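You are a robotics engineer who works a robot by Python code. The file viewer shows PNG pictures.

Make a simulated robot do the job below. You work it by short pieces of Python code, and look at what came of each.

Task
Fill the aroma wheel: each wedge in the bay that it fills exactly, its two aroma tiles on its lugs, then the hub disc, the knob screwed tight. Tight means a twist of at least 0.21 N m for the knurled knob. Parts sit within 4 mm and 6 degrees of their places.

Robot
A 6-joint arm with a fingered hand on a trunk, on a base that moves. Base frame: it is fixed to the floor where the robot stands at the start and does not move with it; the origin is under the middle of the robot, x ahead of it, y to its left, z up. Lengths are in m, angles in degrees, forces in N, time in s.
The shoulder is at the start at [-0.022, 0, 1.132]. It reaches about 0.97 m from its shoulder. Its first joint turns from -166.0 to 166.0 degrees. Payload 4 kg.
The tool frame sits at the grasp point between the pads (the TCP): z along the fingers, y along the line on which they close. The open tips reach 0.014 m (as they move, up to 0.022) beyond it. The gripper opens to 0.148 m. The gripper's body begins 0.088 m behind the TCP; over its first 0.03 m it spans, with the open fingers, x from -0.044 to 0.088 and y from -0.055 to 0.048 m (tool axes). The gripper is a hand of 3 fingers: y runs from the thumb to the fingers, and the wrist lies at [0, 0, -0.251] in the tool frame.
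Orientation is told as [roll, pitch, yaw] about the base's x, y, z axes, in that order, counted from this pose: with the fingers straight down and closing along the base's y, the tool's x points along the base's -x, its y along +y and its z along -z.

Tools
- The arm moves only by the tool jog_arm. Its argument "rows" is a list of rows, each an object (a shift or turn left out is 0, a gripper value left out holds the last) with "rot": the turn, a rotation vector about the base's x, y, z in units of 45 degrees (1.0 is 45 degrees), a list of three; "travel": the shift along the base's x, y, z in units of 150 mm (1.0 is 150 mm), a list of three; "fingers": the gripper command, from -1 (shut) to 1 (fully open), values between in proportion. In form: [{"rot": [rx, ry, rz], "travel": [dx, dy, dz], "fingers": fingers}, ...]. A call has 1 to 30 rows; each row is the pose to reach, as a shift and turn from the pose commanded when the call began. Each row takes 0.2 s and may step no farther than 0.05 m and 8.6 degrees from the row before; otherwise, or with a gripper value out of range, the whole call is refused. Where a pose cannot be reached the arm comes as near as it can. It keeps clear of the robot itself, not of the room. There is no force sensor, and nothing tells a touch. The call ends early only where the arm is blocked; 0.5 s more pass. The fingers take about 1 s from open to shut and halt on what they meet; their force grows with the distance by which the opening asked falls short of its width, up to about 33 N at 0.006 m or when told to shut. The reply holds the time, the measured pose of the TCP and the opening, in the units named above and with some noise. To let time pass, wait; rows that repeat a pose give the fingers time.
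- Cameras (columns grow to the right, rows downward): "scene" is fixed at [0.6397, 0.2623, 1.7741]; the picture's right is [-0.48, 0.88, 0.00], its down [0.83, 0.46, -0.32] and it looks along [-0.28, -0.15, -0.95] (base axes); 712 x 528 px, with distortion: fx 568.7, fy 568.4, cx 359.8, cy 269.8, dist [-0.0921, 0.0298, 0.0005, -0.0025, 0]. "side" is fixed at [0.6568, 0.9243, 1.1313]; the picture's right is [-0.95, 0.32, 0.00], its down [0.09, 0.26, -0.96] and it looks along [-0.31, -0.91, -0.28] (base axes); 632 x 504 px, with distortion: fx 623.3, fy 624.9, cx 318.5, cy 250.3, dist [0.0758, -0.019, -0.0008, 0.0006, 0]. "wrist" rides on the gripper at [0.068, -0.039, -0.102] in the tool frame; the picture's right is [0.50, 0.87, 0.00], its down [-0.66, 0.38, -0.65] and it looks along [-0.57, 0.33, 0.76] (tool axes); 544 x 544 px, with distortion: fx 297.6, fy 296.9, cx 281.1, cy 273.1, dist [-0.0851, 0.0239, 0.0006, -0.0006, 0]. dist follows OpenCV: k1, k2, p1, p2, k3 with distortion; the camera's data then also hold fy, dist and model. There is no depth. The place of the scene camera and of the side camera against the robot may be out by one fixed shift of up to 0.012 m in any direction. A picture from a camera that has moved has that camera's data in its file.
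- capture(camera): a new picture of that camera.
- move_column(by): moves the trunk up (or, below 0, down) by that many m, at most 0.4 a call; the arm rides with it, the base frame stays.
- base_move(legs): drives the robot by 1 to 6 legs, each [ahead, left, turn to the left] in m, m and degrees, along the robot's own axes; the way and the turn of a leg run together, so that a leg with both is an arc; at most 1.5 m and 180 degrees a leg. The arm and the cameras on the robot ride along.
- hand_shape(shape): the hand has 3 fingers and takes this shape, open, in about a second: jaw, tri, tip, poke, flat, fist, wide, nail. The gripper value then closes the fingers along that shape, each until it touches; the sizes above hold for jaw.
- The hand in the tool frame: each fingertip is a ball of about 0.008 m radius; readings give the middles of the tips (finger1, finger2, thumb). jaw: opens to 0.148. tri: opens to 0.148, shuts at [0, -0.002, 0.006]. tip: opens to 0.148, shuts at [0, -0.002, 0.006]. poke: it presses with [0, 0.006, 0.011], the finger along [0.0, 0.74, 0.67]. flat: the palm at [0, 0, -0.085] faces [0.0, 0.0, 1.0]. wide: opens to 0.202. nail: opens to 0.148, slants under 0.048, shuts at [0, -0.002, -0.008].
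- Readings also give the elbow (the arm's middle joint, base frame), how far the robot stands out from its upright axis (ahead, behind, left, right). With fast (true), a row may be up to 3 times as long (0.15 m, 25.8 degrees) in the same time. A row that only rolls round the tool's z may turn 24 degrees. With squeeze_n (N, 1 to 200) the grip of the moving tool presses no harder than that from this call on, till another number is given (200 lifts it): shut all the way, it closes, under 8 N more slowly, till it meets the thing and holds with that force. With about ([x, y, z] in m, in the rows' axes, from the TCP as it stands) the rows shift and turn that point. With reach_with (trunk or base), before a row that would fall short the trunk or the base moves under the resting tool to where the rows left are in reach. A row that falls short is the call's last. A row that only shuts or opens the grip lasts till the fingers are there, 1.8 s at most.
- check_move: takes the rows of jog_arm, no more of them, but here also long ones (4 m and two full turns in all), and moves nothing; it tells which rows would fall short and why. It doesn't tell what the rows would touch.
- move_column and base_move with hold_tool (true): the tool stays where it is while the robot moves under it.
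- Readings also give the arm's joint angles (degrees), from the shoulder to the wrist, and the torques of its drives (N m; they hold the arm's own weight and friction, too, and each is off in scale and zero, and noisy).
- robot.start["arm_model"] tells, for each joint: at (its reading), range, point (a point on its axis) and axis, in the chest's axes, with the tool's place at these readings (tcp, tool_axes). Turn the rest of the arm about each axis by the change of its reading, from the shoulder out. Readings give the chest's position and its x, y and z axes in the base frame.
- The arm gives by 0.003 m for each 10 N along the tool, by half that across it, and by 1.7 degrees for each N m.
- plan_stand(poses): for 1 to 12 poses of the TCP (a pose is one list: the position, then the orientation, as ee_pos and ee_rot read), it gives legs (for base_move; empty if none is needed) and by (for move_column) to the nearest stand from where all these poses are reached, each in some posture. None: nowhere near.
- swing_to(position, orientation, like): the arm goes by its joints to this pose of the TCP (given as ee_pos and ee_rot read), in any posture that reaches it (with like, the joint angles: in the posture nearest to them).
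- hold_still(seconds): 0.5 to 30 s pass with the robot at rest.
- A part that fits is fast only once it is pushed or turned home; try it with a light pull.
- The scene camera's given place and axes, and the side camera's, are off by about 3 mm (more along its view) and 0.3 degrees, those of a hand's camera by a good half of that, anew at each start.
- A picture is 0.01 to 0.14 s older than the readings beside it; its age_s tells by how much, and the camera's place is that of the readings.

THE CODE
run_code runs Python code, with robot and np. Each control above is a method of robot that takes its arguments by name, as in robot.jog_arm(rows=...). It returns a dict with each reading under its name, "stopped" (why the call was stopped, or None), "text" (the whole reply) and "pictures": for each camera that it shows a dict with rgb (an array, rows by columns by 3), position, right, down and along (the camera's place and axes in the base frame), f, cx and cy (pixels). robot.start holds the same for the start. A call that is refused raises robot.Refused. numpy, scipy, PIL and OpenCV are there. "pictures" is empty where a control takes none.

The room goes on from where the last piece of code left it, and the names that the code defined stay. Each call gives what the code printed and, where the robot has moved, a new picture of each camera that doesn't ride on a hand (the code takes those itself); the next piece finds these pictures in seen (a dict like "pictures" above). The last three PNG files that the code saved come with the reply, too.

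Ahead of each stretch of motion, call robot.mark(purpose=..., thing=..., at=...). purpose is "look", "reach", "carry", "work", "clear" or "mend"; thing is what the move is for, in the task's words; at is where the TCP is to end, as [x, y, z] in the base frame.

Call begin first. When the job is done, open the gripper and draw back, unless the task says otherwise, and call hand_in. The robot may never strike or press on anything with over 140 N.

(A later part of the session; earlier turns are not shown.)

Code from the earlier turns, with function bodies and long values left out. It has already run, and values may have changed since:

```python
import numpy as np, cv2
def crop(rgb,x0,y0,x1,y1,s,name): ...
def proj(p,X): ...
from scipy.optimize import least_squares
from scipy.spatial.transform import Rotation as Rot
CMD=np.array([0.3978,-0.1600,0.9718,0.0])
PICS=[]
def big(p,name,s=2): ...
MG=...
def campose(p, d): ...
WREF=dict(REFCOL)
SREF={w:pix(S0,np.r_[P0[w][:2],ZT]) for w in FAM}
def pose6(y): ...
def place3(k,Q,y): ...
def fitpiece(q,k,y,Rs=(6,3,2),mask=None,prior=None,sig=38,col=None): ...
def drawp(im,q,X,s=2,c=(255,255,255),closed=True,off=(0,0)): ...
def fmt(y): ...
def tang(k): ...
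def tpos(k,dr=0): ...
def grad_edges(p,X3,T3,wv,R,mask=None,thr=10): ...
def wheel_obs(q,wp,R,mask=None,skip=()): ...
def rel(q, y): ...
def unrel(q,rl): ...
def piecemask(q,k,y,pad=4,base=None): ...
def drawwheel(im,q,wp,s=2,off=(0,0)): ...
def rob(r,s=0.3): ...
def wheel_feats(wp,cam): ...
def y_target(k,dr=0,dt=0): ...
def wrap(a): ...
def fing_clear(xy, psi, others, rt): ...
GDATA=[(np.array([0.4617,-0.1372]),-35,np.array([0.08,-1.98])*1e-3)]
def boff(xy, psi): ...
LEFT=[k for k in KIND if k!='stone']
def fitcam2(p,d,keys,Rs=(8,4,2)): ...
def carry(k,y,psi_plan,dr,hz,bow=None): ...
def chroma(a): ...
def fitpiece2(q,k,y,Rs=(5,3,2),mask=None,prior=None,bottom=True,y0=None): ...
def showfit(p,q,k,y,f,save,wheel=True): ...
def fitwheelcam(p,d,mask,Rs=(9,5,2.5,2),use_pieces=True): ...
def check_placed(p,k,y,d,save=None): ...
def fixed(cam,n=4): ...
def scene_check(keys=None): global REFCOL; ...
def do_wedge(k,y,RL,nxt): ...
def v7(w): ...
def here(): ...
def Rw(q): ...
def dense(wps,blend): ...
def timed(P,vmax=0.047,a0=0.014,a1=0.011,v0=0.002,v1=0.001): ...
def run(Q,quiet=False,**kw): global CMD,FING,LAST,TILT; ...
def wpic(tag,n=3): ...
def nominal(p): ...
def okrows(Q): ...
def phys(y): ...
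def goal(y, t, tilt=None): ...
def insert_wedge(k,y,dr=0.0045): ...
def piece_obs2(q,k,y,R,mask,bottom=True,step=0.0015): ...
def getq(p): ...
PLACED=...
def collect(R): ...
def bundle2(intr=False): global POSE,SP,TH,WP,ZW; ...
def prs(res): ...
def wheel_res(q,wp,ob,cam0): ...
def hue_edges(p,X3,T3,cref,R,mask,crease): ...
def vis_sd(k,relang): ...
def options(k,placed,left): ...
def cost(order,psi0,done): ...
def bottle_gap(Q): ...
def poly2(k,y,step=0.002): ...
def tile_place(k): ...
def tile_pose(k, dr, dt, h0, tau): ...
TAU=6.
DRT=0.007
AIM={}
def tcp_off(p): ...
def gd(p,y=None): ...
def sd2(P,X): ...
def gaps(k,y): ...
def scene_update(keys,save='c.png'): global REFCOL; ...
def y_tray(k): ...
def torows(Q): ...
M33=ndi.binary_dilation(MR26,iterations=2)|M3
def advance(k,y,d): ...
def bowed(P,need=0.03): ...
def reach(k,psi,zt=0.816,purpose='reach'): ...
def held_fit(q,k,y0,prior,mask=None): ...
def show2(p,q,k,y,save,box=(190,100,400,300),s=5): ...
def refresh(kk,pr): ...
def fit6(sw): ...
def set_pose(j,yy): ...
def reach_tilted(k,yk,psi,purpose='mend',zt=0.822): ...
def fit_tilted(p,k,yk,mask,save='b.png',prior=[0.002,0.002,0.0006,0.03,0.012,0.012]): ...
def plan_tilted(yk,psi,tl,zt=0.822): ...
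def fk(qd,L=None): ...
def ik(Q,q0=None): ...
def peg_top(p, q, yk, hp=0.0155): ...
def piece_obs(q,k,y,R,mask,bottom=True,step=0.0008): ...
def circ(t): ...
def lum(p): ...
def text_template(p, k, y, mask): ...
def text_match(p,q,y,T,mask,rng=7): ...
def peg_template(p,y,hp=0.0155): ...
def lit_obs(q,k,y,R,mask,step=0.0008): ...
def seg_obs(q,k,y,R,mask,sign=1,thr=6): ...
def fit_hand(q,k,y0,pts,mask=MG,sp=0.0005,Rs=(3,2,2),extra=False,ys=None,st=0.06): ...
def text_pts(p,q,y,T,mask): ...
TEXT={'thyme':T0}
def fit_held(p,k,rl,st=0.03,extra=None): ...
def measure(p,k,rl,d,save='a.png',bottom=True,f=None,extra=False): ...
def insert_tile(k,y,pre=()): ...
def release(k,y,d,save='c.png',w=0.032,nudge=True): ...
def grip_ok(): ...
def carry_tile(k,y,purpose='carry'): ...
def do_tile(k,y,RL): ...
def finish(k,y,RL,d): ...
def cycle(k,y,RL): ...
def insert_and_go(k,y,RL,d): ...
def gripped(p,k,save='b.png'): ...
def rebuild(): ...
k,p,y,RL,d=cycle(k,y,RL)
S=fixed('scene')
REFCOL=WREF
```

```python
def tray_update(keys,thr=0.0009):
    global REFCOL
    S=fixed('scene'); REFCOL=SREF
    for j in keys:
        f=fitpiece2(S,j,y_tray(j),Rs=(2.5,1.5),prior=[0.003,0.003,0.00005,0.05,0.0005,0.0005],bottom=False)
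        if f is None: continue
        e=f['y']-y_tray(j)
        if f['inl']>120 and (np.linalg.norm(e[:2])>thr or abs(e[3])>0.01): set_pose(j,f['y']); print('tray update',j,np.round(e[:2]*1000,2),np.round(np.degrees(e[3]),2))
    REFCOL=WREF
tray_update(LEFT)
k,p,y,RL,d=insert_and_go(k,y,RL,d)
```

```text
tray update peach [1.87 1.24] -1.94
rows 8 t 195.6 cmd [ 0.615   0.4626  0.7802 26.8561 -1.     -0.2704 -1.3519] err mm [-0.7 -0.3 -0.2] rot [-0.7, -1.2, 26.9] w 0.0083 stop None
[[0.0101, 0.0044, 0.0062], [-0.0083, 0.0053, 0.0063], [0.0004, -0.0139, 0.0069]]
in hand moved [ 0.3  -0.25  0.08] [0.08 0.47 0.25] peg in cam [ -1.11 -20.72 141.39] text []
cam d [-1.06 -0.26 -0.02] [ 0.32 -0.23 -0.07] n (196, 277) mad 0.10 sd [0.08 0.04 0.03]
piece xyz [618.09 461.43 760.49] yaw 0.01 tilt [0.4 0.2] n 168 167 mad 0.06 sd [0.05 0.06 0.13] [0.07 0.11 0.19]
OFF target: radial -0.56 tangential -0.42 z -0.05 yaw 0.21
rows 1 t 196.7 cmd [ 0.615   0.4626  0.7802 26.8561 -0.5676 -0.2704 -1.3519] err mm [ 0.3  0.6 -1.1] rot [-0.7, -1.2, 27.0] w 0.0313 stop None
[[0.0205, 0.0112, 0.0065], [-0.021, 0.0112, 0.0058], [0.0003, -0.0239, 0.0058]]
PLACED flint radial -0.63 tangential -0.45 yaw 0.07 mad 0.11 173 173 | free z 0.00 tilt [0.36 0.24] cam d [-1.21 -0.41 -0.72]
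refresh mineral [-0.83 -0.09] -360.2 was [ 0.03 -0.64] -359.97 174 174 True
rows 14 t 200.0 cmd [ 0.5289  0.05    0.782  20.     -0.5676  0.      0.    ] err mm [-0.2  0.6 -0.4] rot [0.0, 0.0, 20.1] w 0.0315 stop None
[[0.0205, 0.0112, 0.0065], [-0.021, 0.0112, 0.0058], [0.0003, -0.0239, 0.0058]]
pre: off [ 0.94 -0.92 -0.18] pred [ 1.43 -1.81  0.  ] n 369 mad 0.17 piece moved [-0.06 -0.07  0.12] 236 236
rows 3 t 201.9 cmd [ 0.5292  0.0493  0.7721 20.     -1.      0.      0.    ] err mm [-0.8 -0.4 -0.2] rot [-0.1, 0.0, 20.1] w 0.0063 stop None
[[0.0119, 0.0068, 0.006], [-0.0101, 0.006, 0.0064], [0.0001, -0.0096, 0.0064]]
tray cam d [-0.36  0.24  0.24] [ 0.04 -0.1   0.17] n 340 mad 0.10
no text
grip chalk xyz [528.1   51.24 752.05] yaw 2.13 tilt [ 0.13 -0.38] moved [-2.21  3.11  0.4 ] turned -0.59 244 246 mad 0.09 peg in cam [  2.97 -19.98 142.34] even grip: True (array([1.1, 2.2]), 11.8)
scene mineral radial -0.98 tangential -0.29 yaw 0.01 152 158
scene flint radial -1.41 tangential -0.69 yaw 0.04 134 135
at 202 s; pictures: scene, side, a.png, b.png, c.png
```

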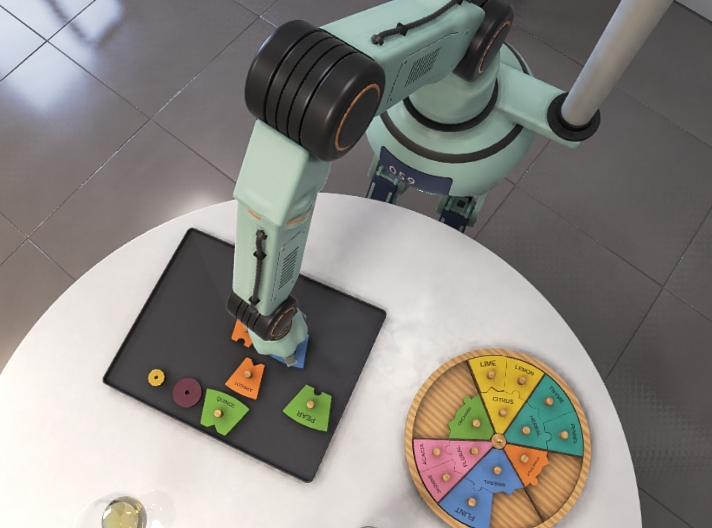

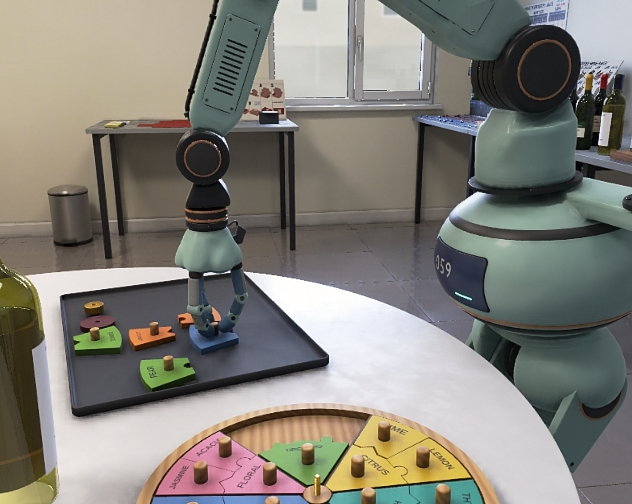

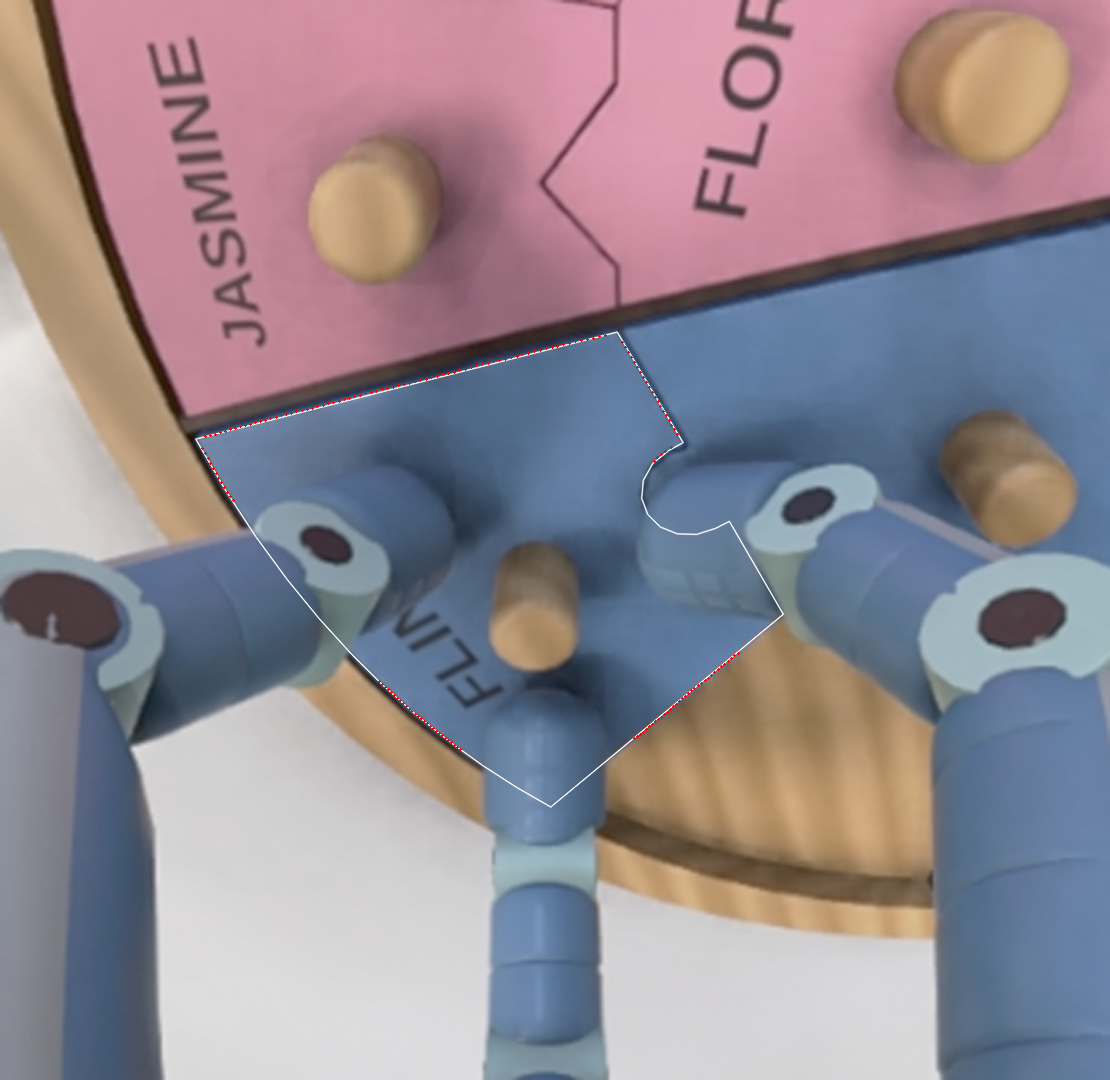

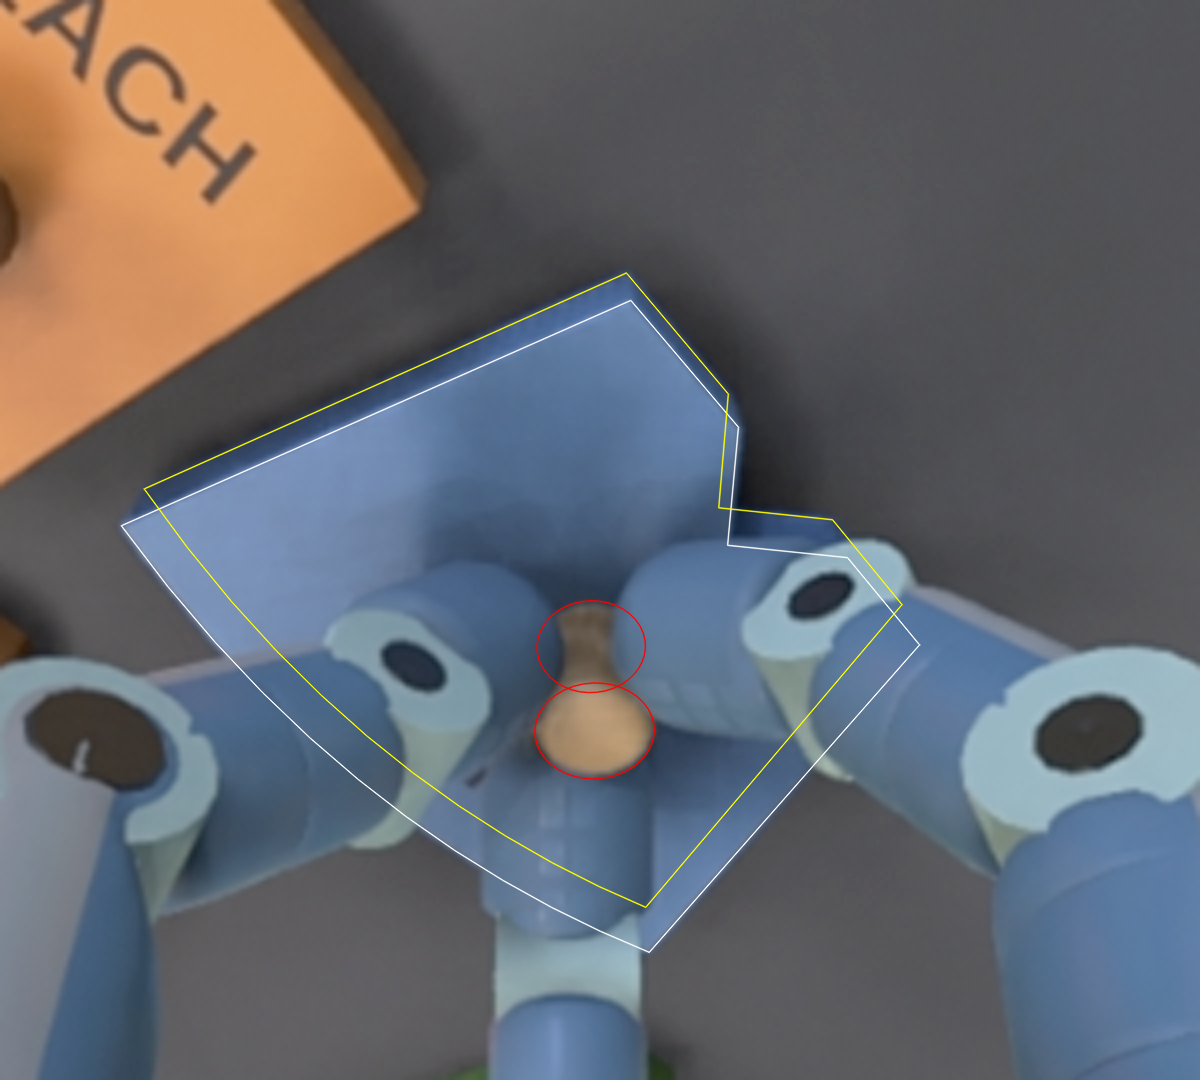

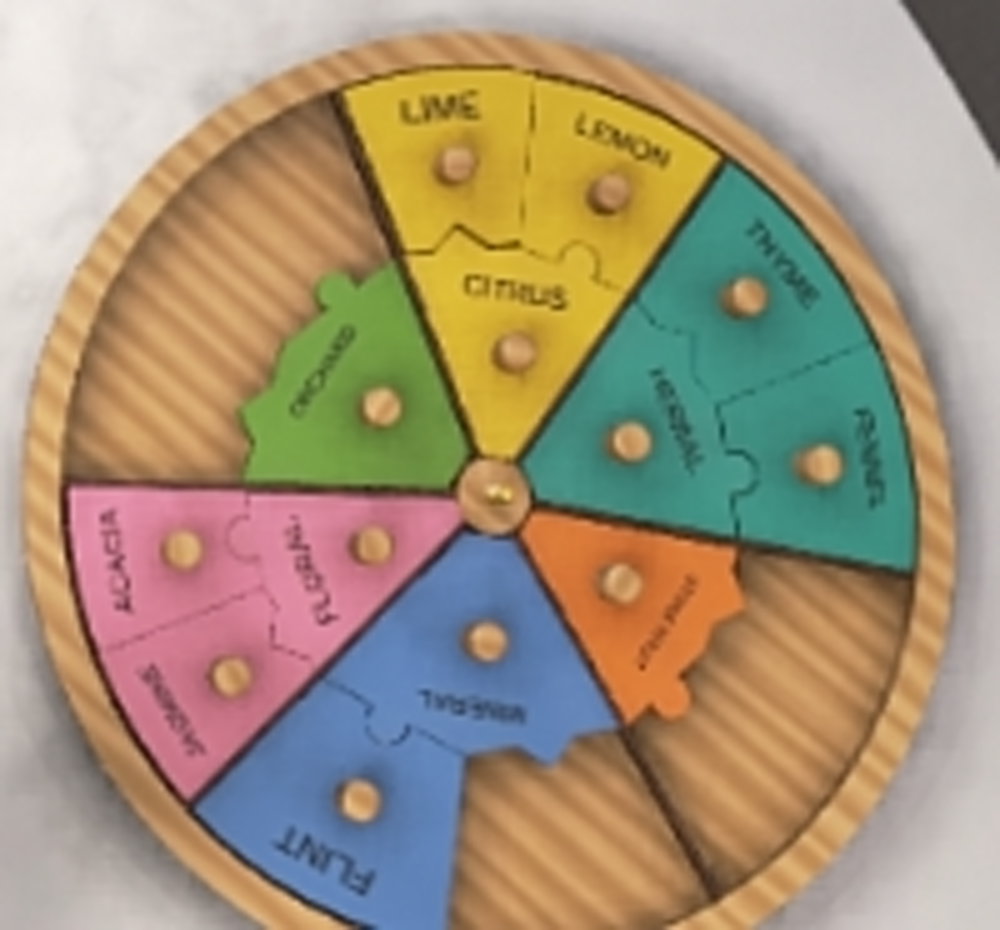

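```python
def do_tile(k,y,RL):
    p=carry_tile(k,y); RL0=RL; y,RL,d,q=measure(p,k,RL,np.zeros(6)); rebuild(); f=p['fit']
    t=tile_pose(k,DRT,AIM[k][1],0.0135,TAU); e=y-t; print('vs hover aim',np.round(e[:3]*1000,2),np.round(wrap(np.degrees(e[3:])),2))
    print('finger gap mm %.1f'%(fing_clear(tpos(k),CMD[3],[(v[:2],0.0065) for v in PLACED.values()],0.023)*1000))
    same=np.linalg.norm(RL[1]-RL0[1])<0.0009 and Rot.from_matrix(RL[0]@RL0[0].T).magnitude()<0.035
    good=f['inl']>0.9*f['n'] and ((len(f['pts'])>0 and f['inl']>60) or (same and f['inl']>100))
    if np.linalg.norm(e[:3])>0.0045 or np.abs(wrap(np.degrees(e[3:]))).max()>3.5 or not good: print('CHECK'); return p,y,RL,d,False
    tray_update(LEFT)
    p=insert_tile(k,y); y,RL,d,q=measure(p,k,RL,d,bottom=False,save='b.png')
    e=y-y_target(k)
    return p,y,RL,d,(e[2]<0.0022 and np.abs(y[4:]).max()<0.035 and np.linalg.norm(e[:2])<0.003)
k,p,y,RL,d=cycle(k,y,RL)
```

```text
aim chalk dr -0.90 dt -0.10 {'wedge': 0.46, 'mate': 0.54, 'rib': 0.6, 'rim': 2.07}
rows 16 t 205.5 cmd [ 0.5987  0.5328  0.7977 55.3446 -1.      3.4009 -4.5956] err mm [-1.1  0.6  0.4] rot [-1.8, -5.3, 55.3] w 0.0066 stop None
[[0.0119, 0.0068, 0.006], [-0.0101, 0.006, 0.0064], [0.0001, -0.0096, 0.0064]] (array([1.1, 2.2]), 11.8) bottle gap 0.078
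in hand moved [-0.09 -0.36  0.43] [ 1.37 -0.29 -0.46] peg in cam [  3.   -19.94 141.77] text []
cam d [-1.15  0.63  0.81] [ 0.13 -0.01 -0.18] n (156, 331) mad 0.13 sd [0.1  0.09 0.04]
piece xyz [599.44 535.17 778.54] yaw 38.49 tilt [ 3.46 -5.26] n 184 183 mad 0.07 sd [0.06 0.08 0.2 ] [0.12 0.32 0.32]
OFF target: radial 5.70 tangential 0.88 z 18.00 yaw 1.19
vs hover aim [-0.96  0.5   1.44] [ 1.19 -0.17 -0.49]
finger gap mm 21.0
rows 8 t 207.4 cmd [ 0.5958  0.529   0.7792 54.1416 -1.     -0.047   0.6649] err mm [-0.5 -0.7  1.2] rot [0.6, 0.4, 54.2] w 0.0066 stop None
[[0.0119, 0.0068, 0.006], [-0.0101, 0.006, 0.0064], [0.0001, -0.0096, 0.0064]]
in hand moved [0.06 0.46 0.17] [-0.05 -0.23  0.08] peg in cam [  2.99 -19.48 141.95] text []
cam d [ 0.02 -0.52  0.66] [ 0.37 -0.   -0.14] n (198, 257) mad 0.15 sd [0.11 0.07 0.03]
piece xyz [595.54 530.3  760.56] yaw 37.31 tilt [0.03 0.1 ] n 152 152 mad 0.05 sd [0.04 0.08 0.16] [0.08 0.19 0.17]
OFF target: radial -0.35 tangential -0.63 z 0.02 yaw 0.00
rows 1 t 208.4 cmd [ 0.5958  0.529   0.7792 54.1416 -0.5676 -0.047   0.6649] err mm [-1.4 -0.5 -1.6] rot [0.5, 0.5, 54.2] w 0.033 stop None
[[0.0208, 0.0118, 0.0065], [-0.0216, 0.0123, 0.0056], [-0.0006, -0.0233, 0.006]]
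PLACED chalk radial -0.44 tangential -0.53 yaw 0.05 mad 0.08 157 157 | free z 0.13 tilt [-0.05  0.14] cam d [-0.62 -0.72 -0.28]
refresh mineral [-0.84 -0.1 ] -360.0 was [-0.83 -0.09] -360.2 160 162 True
rows 13 t 211.4 cmd [ 0.6028  0.1459  0.782  45.     -0.5676  0.      0.    ] err mm [ 0.7 -1.5  0.2] rot [-0.1, 0.2, 45.0] w 0.0331 stop None
[[0.0208, 0.0118, 0.0065], [-0.0216, 0.0123, 0.0056], [-0.0006, -0.0233, 0.006]]
pre: off [ 2.67 -2.22  0.32] pred [ 2.38 -1.34  0.  ] n 112 mad 0.20 piece moved [-0.01  0.12 -0.18] 215 221
rows 3 t 213.6 cmd [ 0.6026  0.1467  0.7718 45.     -1.      0.      0.    ] err mm [ 1.  -1.4 -0.9] rot [-0.1, 0.2, 45.0] w 0.0096 stop None
[[0.0116, 0.0055, 0.0059], [-0.0111, 0.0064, 0.0048], [-0.0004, -0.0097, 0.0049]]
tray cam d [ 0.54 -0.32  0.47] [-0.03 -0.1   0.18] n 25 mad 0.27
no text
grip pear xyz [602.89 147.68 751.94] yaw 4.58 tilt [ 0.4  -0.28] moved [-2.29  3.02  0.28] turned -0.25 223 227 mad 0.10 peg in cam [  1.75 -19.09 142.29] even grip: True (array([0.1, 2.2]), 12.0)
scene mineral radial -1.80 tangential -0.84 yaw -0.03 157 165
scene flint radial 0.04 tangential -2.60 yaw -2.49 85 109
scene chalk radial -0.56 tangential -1.05 yaw 0.29 94 94
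at 214 s; pictures: scene, side, a.png, b.png, c.png
```

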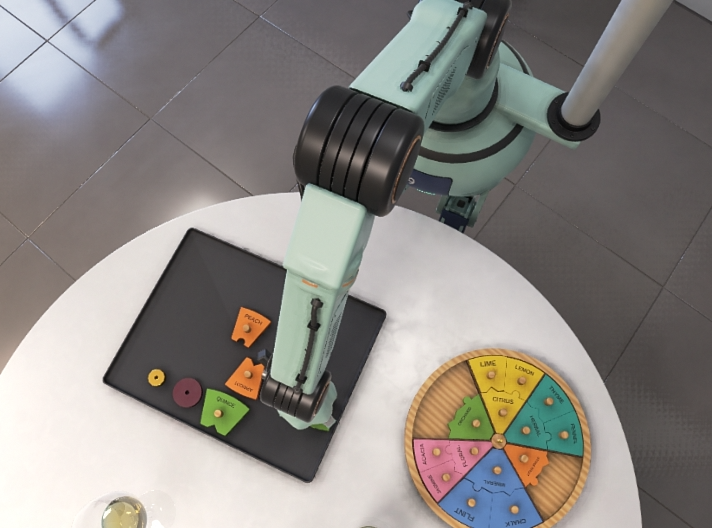

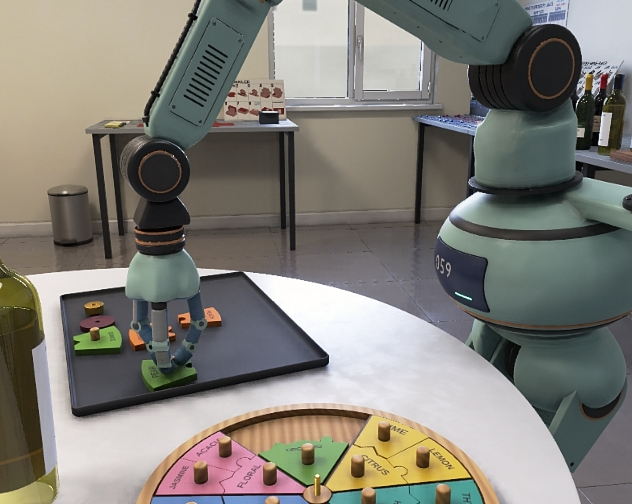

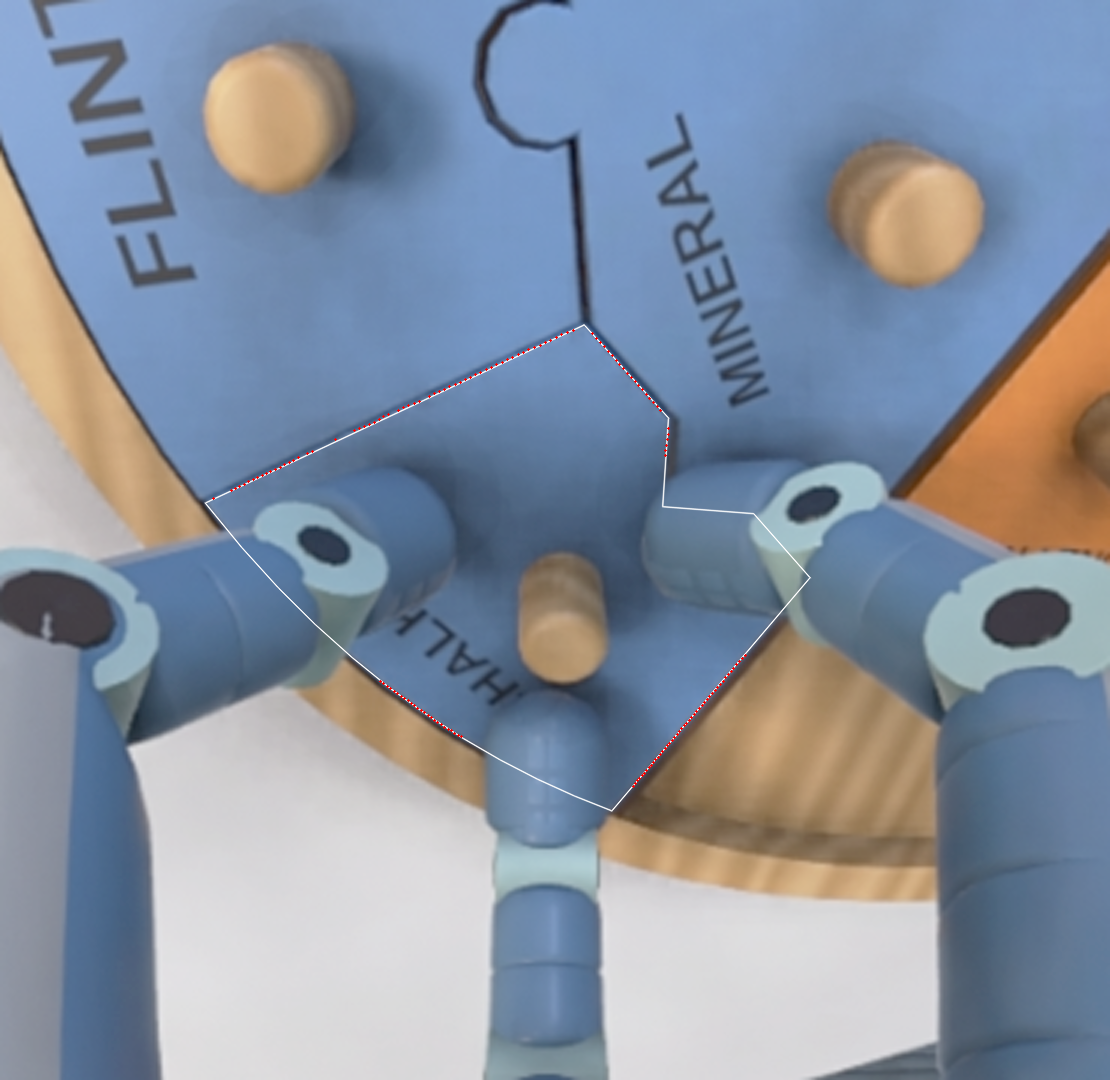

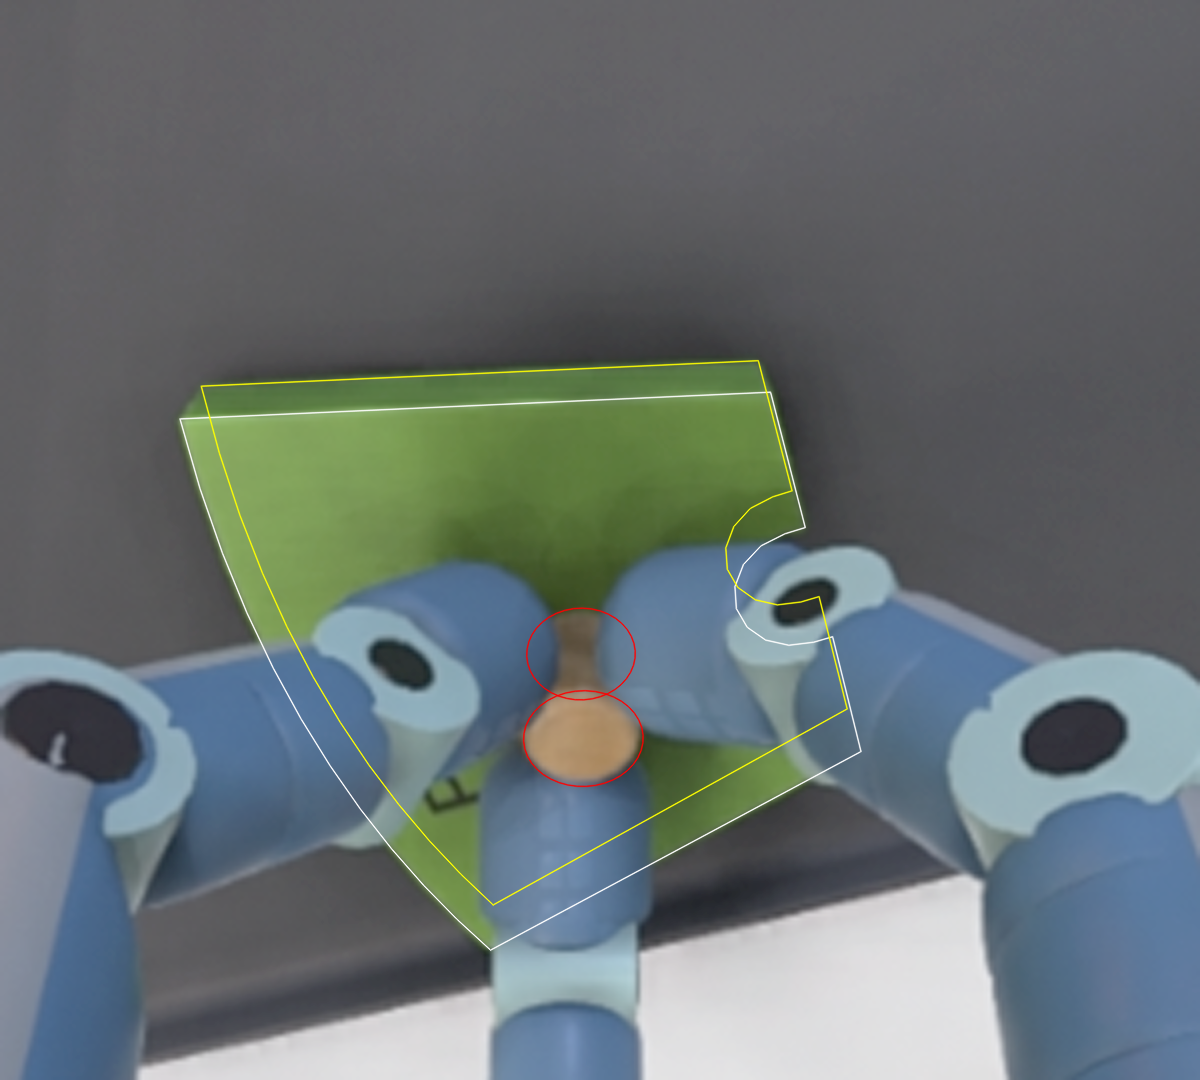

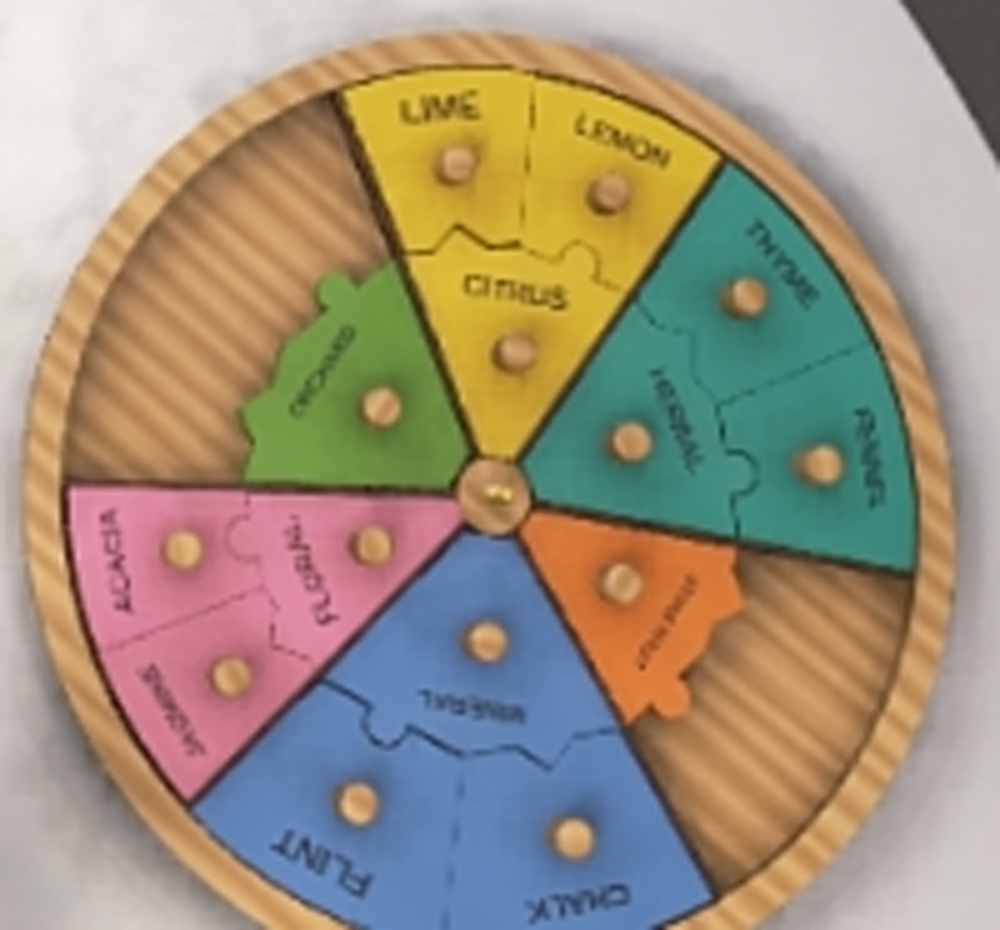

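```python
refresh('flint',[a for a in PICS if a['tag']=='rel chalk'][-1])
k,p,y,RL,d=cycle(k,y,RL)
```

```text
refresh flint [ 0.2  -0.71] -360.16 was [-0.63 -0.45] -359.93 206 219 True
aim pear dr -0.31 dt 0.20 {'wedge': 0.4, 'mate': 0.6, 'rib': 1.02, 'rim': 1.04}
rows 20 t 218.1 cmd [  0.4511   0.3553   0.797  -75.2755  -1.      -4.9657   2.8067] err mm [-1.2 -0.9 -0.6] rot [-4.2, -4.0, -75.2] w 0.0096 stop None
[[0.0116, 0.0055, 0.0059], [-0.0111, 0.0064, 0.0048], [-0.0004, -0.0097, 0.0049]] (array([0.1, 2.2]), 12.0) bottle gap 0.118
in hand moved [0.19 0.04 0.11] [0.05 0.26 0.18] peg in cam [  1.91 -18.93 142.27] text []
cam d [-0.78  1.01 -0.25] [-0.13  0.08 -0.07] n (137, 396) mad 0.16 sd [0.05 0.1  0.06]
piece xyz [452.62 355.05 776.97] yaw -115.69 tilt [-5.27  2.86] n 154 150 mad 0.10 sd [0.07 0.11 0.18] [0.15 0.31 0.28]
OFF target: radial 5.86 tangential -0.86 z 16.43 yaw 0.00
vs hover aim [-0.83  0.73 -0.06] [0.   0.14 0.26]
finger gap mm 18.6
rows 8 t 220.2 cmd [  0.4538   0.3586   0.7801 -75.2737  -1.       0.3047  -0.0561] err mm [ 0.5 -0.9  0.7] rot [0.1, 0.2, -75.5] w 0.0096 stop None
[[0.0116, 0.0055, 0.0059], [-0.0111, 0.0064, 0.0048], [-0.0004, -0.0097, 0.0049]]
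in hand moved [ 0.16 -0.51 -0.37] [ 0.09 -1.29  0.15] peg in cam [  1.66 -18.81 142.85] text []
cam d [-0.91  0.92 -0.19] [-0.3  -0.25 -0.18] n (135, 453) mad 0.20 sd [0.05 0.08 0.04]
piece xyz [456.84 359.11 760.38] yaw -115.73 tilt [-1.46 -0.18] n 144 143 mad 0.10 sd [0.06 0.12 0.18] [0.11 0.21 0.25]
OFF target: radial 0.37 tangential 1.18 z -0.16 yaw -0.03
rows 1 t 221.3 cmd [  0.4538   0.3586   0.7801 -75.2737  -0.5676   0.3047  -0.0561] err mm [ 0.5 -0.8  0.2] rot [0.0, 0.1, -75.5] w 0.0338 stop None
[[0.0205, 0.012, 0.0067], [-0.0213, 0.0119, 0.0057], [0.0002, -0.0239, 0.0052]]
PLACED pear radial 0.75 tangential 1.07 yaw -0.66 mad 0.34 121 161 | free z -0.19 tilt [-1.53 -0.47] cam d [-0.84  1.19 -0.66]
refresh orchard [0.12 0.71] -360.07 was [0.35 0.26] -359.84 139 143 True
rows 14 t 224.6 cmd [  0.6973   0.0115   0.782  -75.      -0.5676   0.       0.    ] err mm [-0.9 -1.1  0.7] rot [0.0, -0.1, -74.9] w 0.0338 stop None
[[0.0205, 0.012, 0.0067], [-0.0213, 0.0119, 0.0057], [0.0002, -0.0239, 0.0052]]
pre: off [-0.13  0.15  1.61] pred [-0.07 -0.5   0.  ] n 195 mad 0.28 piece moved [-0.01 -0.4   0.12] 103 105
Traceback (most recent call last):
  File "code100", line 3, in <module>
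    k,p,y,RL,d=cycle(k,y,RL)
               ~~~~~^^^^^^^^
  File "code93", line 33, in cycle
    return finish(k,y,RL,d)
  File "code93", line 27, in finish
    nk=ORDER[ORDER.index(k)+1]; p=reach(nk,PLAN[nk][0]); yy,rl=gripped(p,nk); scene_update([j for j in PLACED if FOF[j]==FOF[k]])
                                  ~~~~~^^^^^^^^^^^^^^^^
  File "code61", line 19, in reach
    assert np.hypot(tips[:,0],tips[:,1]).min()>0.0175 and np.linalg.norm(off-p['b'])<0.005 and m<0.25
           ^^^^^^^^^^^^^^^^^^^^^^^^^^^^^^^^^^^^^^^^^^^^^^^^^^^^^^^^^^^^^^^^^^^^^^^^^^^^^^^^^^^^^^^^^^
AssertionError
at 225 s; pictures: scene, side, b.png, a.png
```

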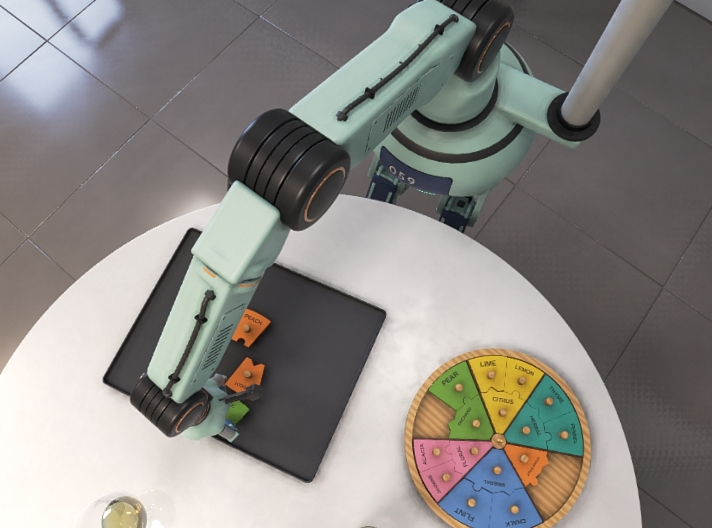

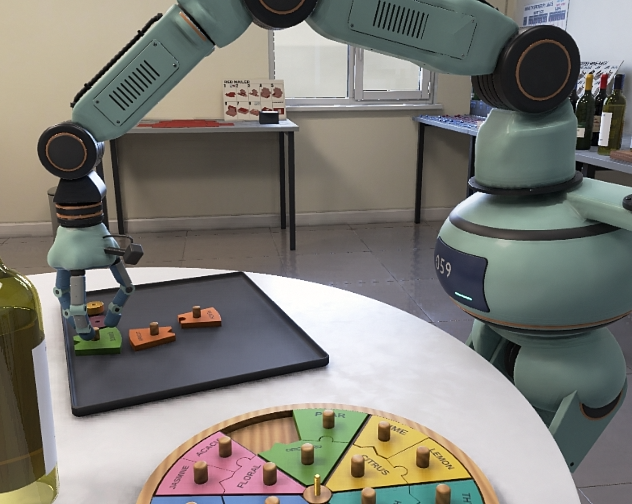

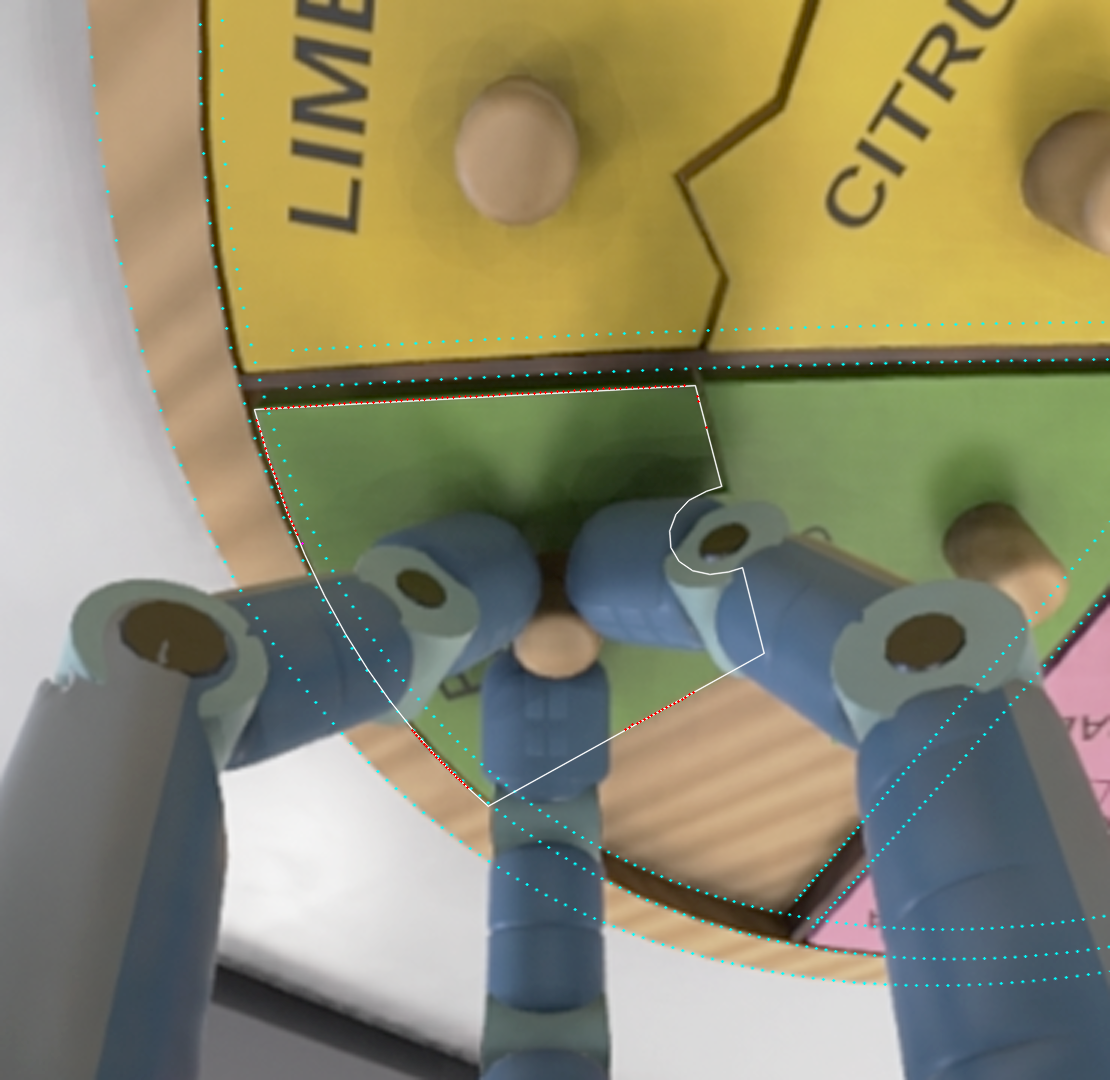

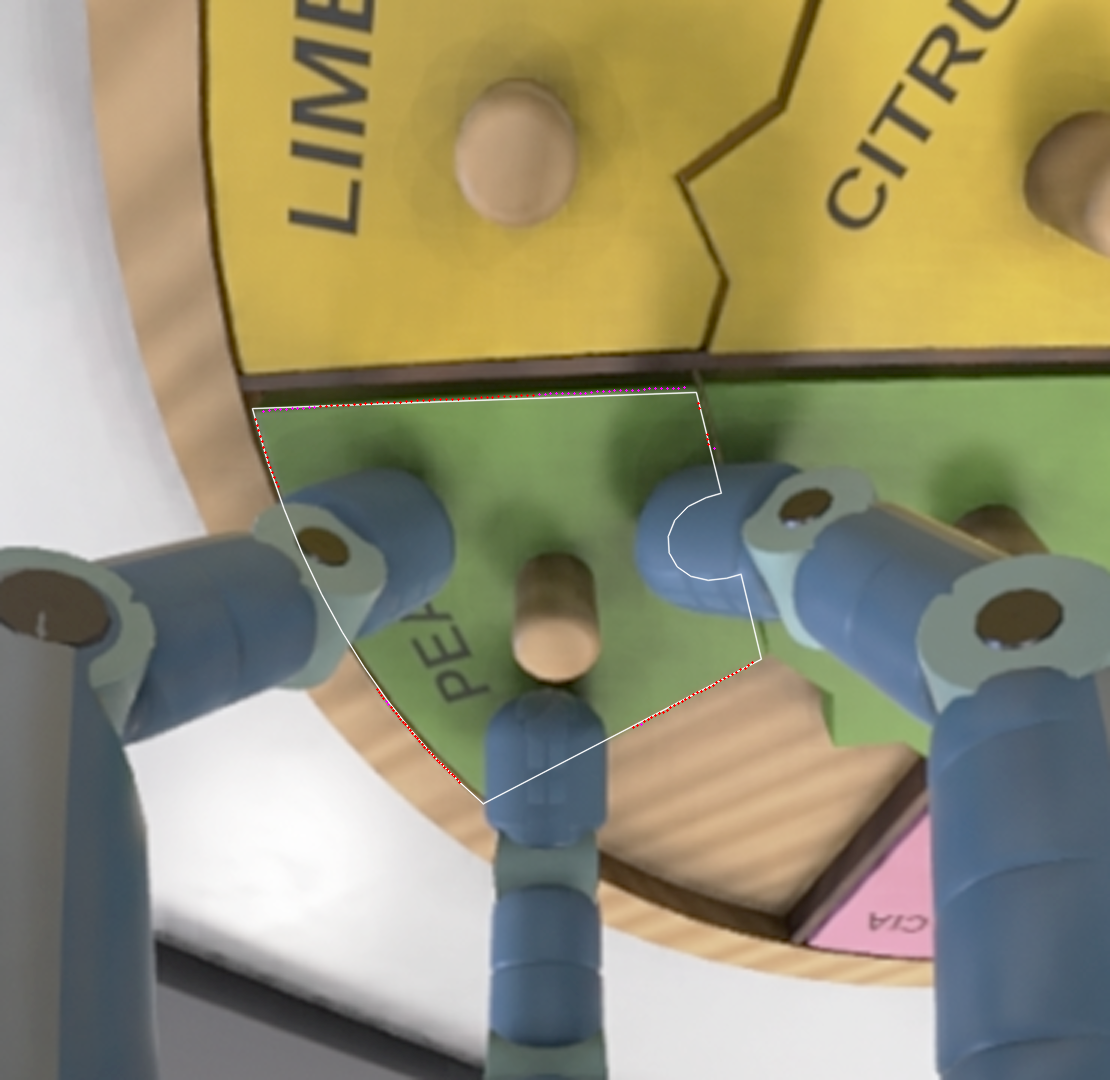

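```python
k='quince'; p=PICS[-1]; qn=nominal(p); yk=y_tray(k)
fs=held_fit(qn,k,yk,[0.003,0.003,0.0012,0.03,0.006,0.006],M33)
for f in fs[:4]: print(np.round((f['y']-yk)[:3]*1000,2),np.round(np.degrees((f['y']-yk)[3:]),2),f['inl'],f['n'],round(f['mad'],2),np.round(f['sd'][:3]*1000,2))
show2(p,qn,k,fs[0]['y'],'b.png',box=(140,40,440,340),s=3)
o=scene_update(['orchard','pear','lime'],save=None)
S=fixed('scene'); crop(S['rgb'],405,350,505,450,10,'c.png')
D=fixed('side'); crop(D['rgb'],220,395,380,490,7,'a.png')
```

```text
[-0.05 -1.07 -1.31] [-0.03  0.11 -0.06] 102 104 0.09 [0.08 0.06 0.28]
[-0.05 -1.07 -1.3 ] [-0.03  0.11 -0.06] 102 104 0.09 [0.08 0.06 0.28]
[-0.06 -1.07 -1.3 ] [-0.03  0.11 -0.06] 102 104 0.09 [0.08 0.06 0.28]
[-0.05 -1.07 -1.3 ] [-0.03  0.12 -0.06] 102 104 0.09 [0.08 0.06 0.28]
scene orchard radial 0.66 tangential 0.61 yaw -0.01 190 201
scene pear radial 1.80 tangential 0.87 yaw 0.36 190 190
scene lime radial -0.39 tangential 0.42 yaw 1.05 95 95
at 225 s; pictures: b.png, c.png, a.png
```

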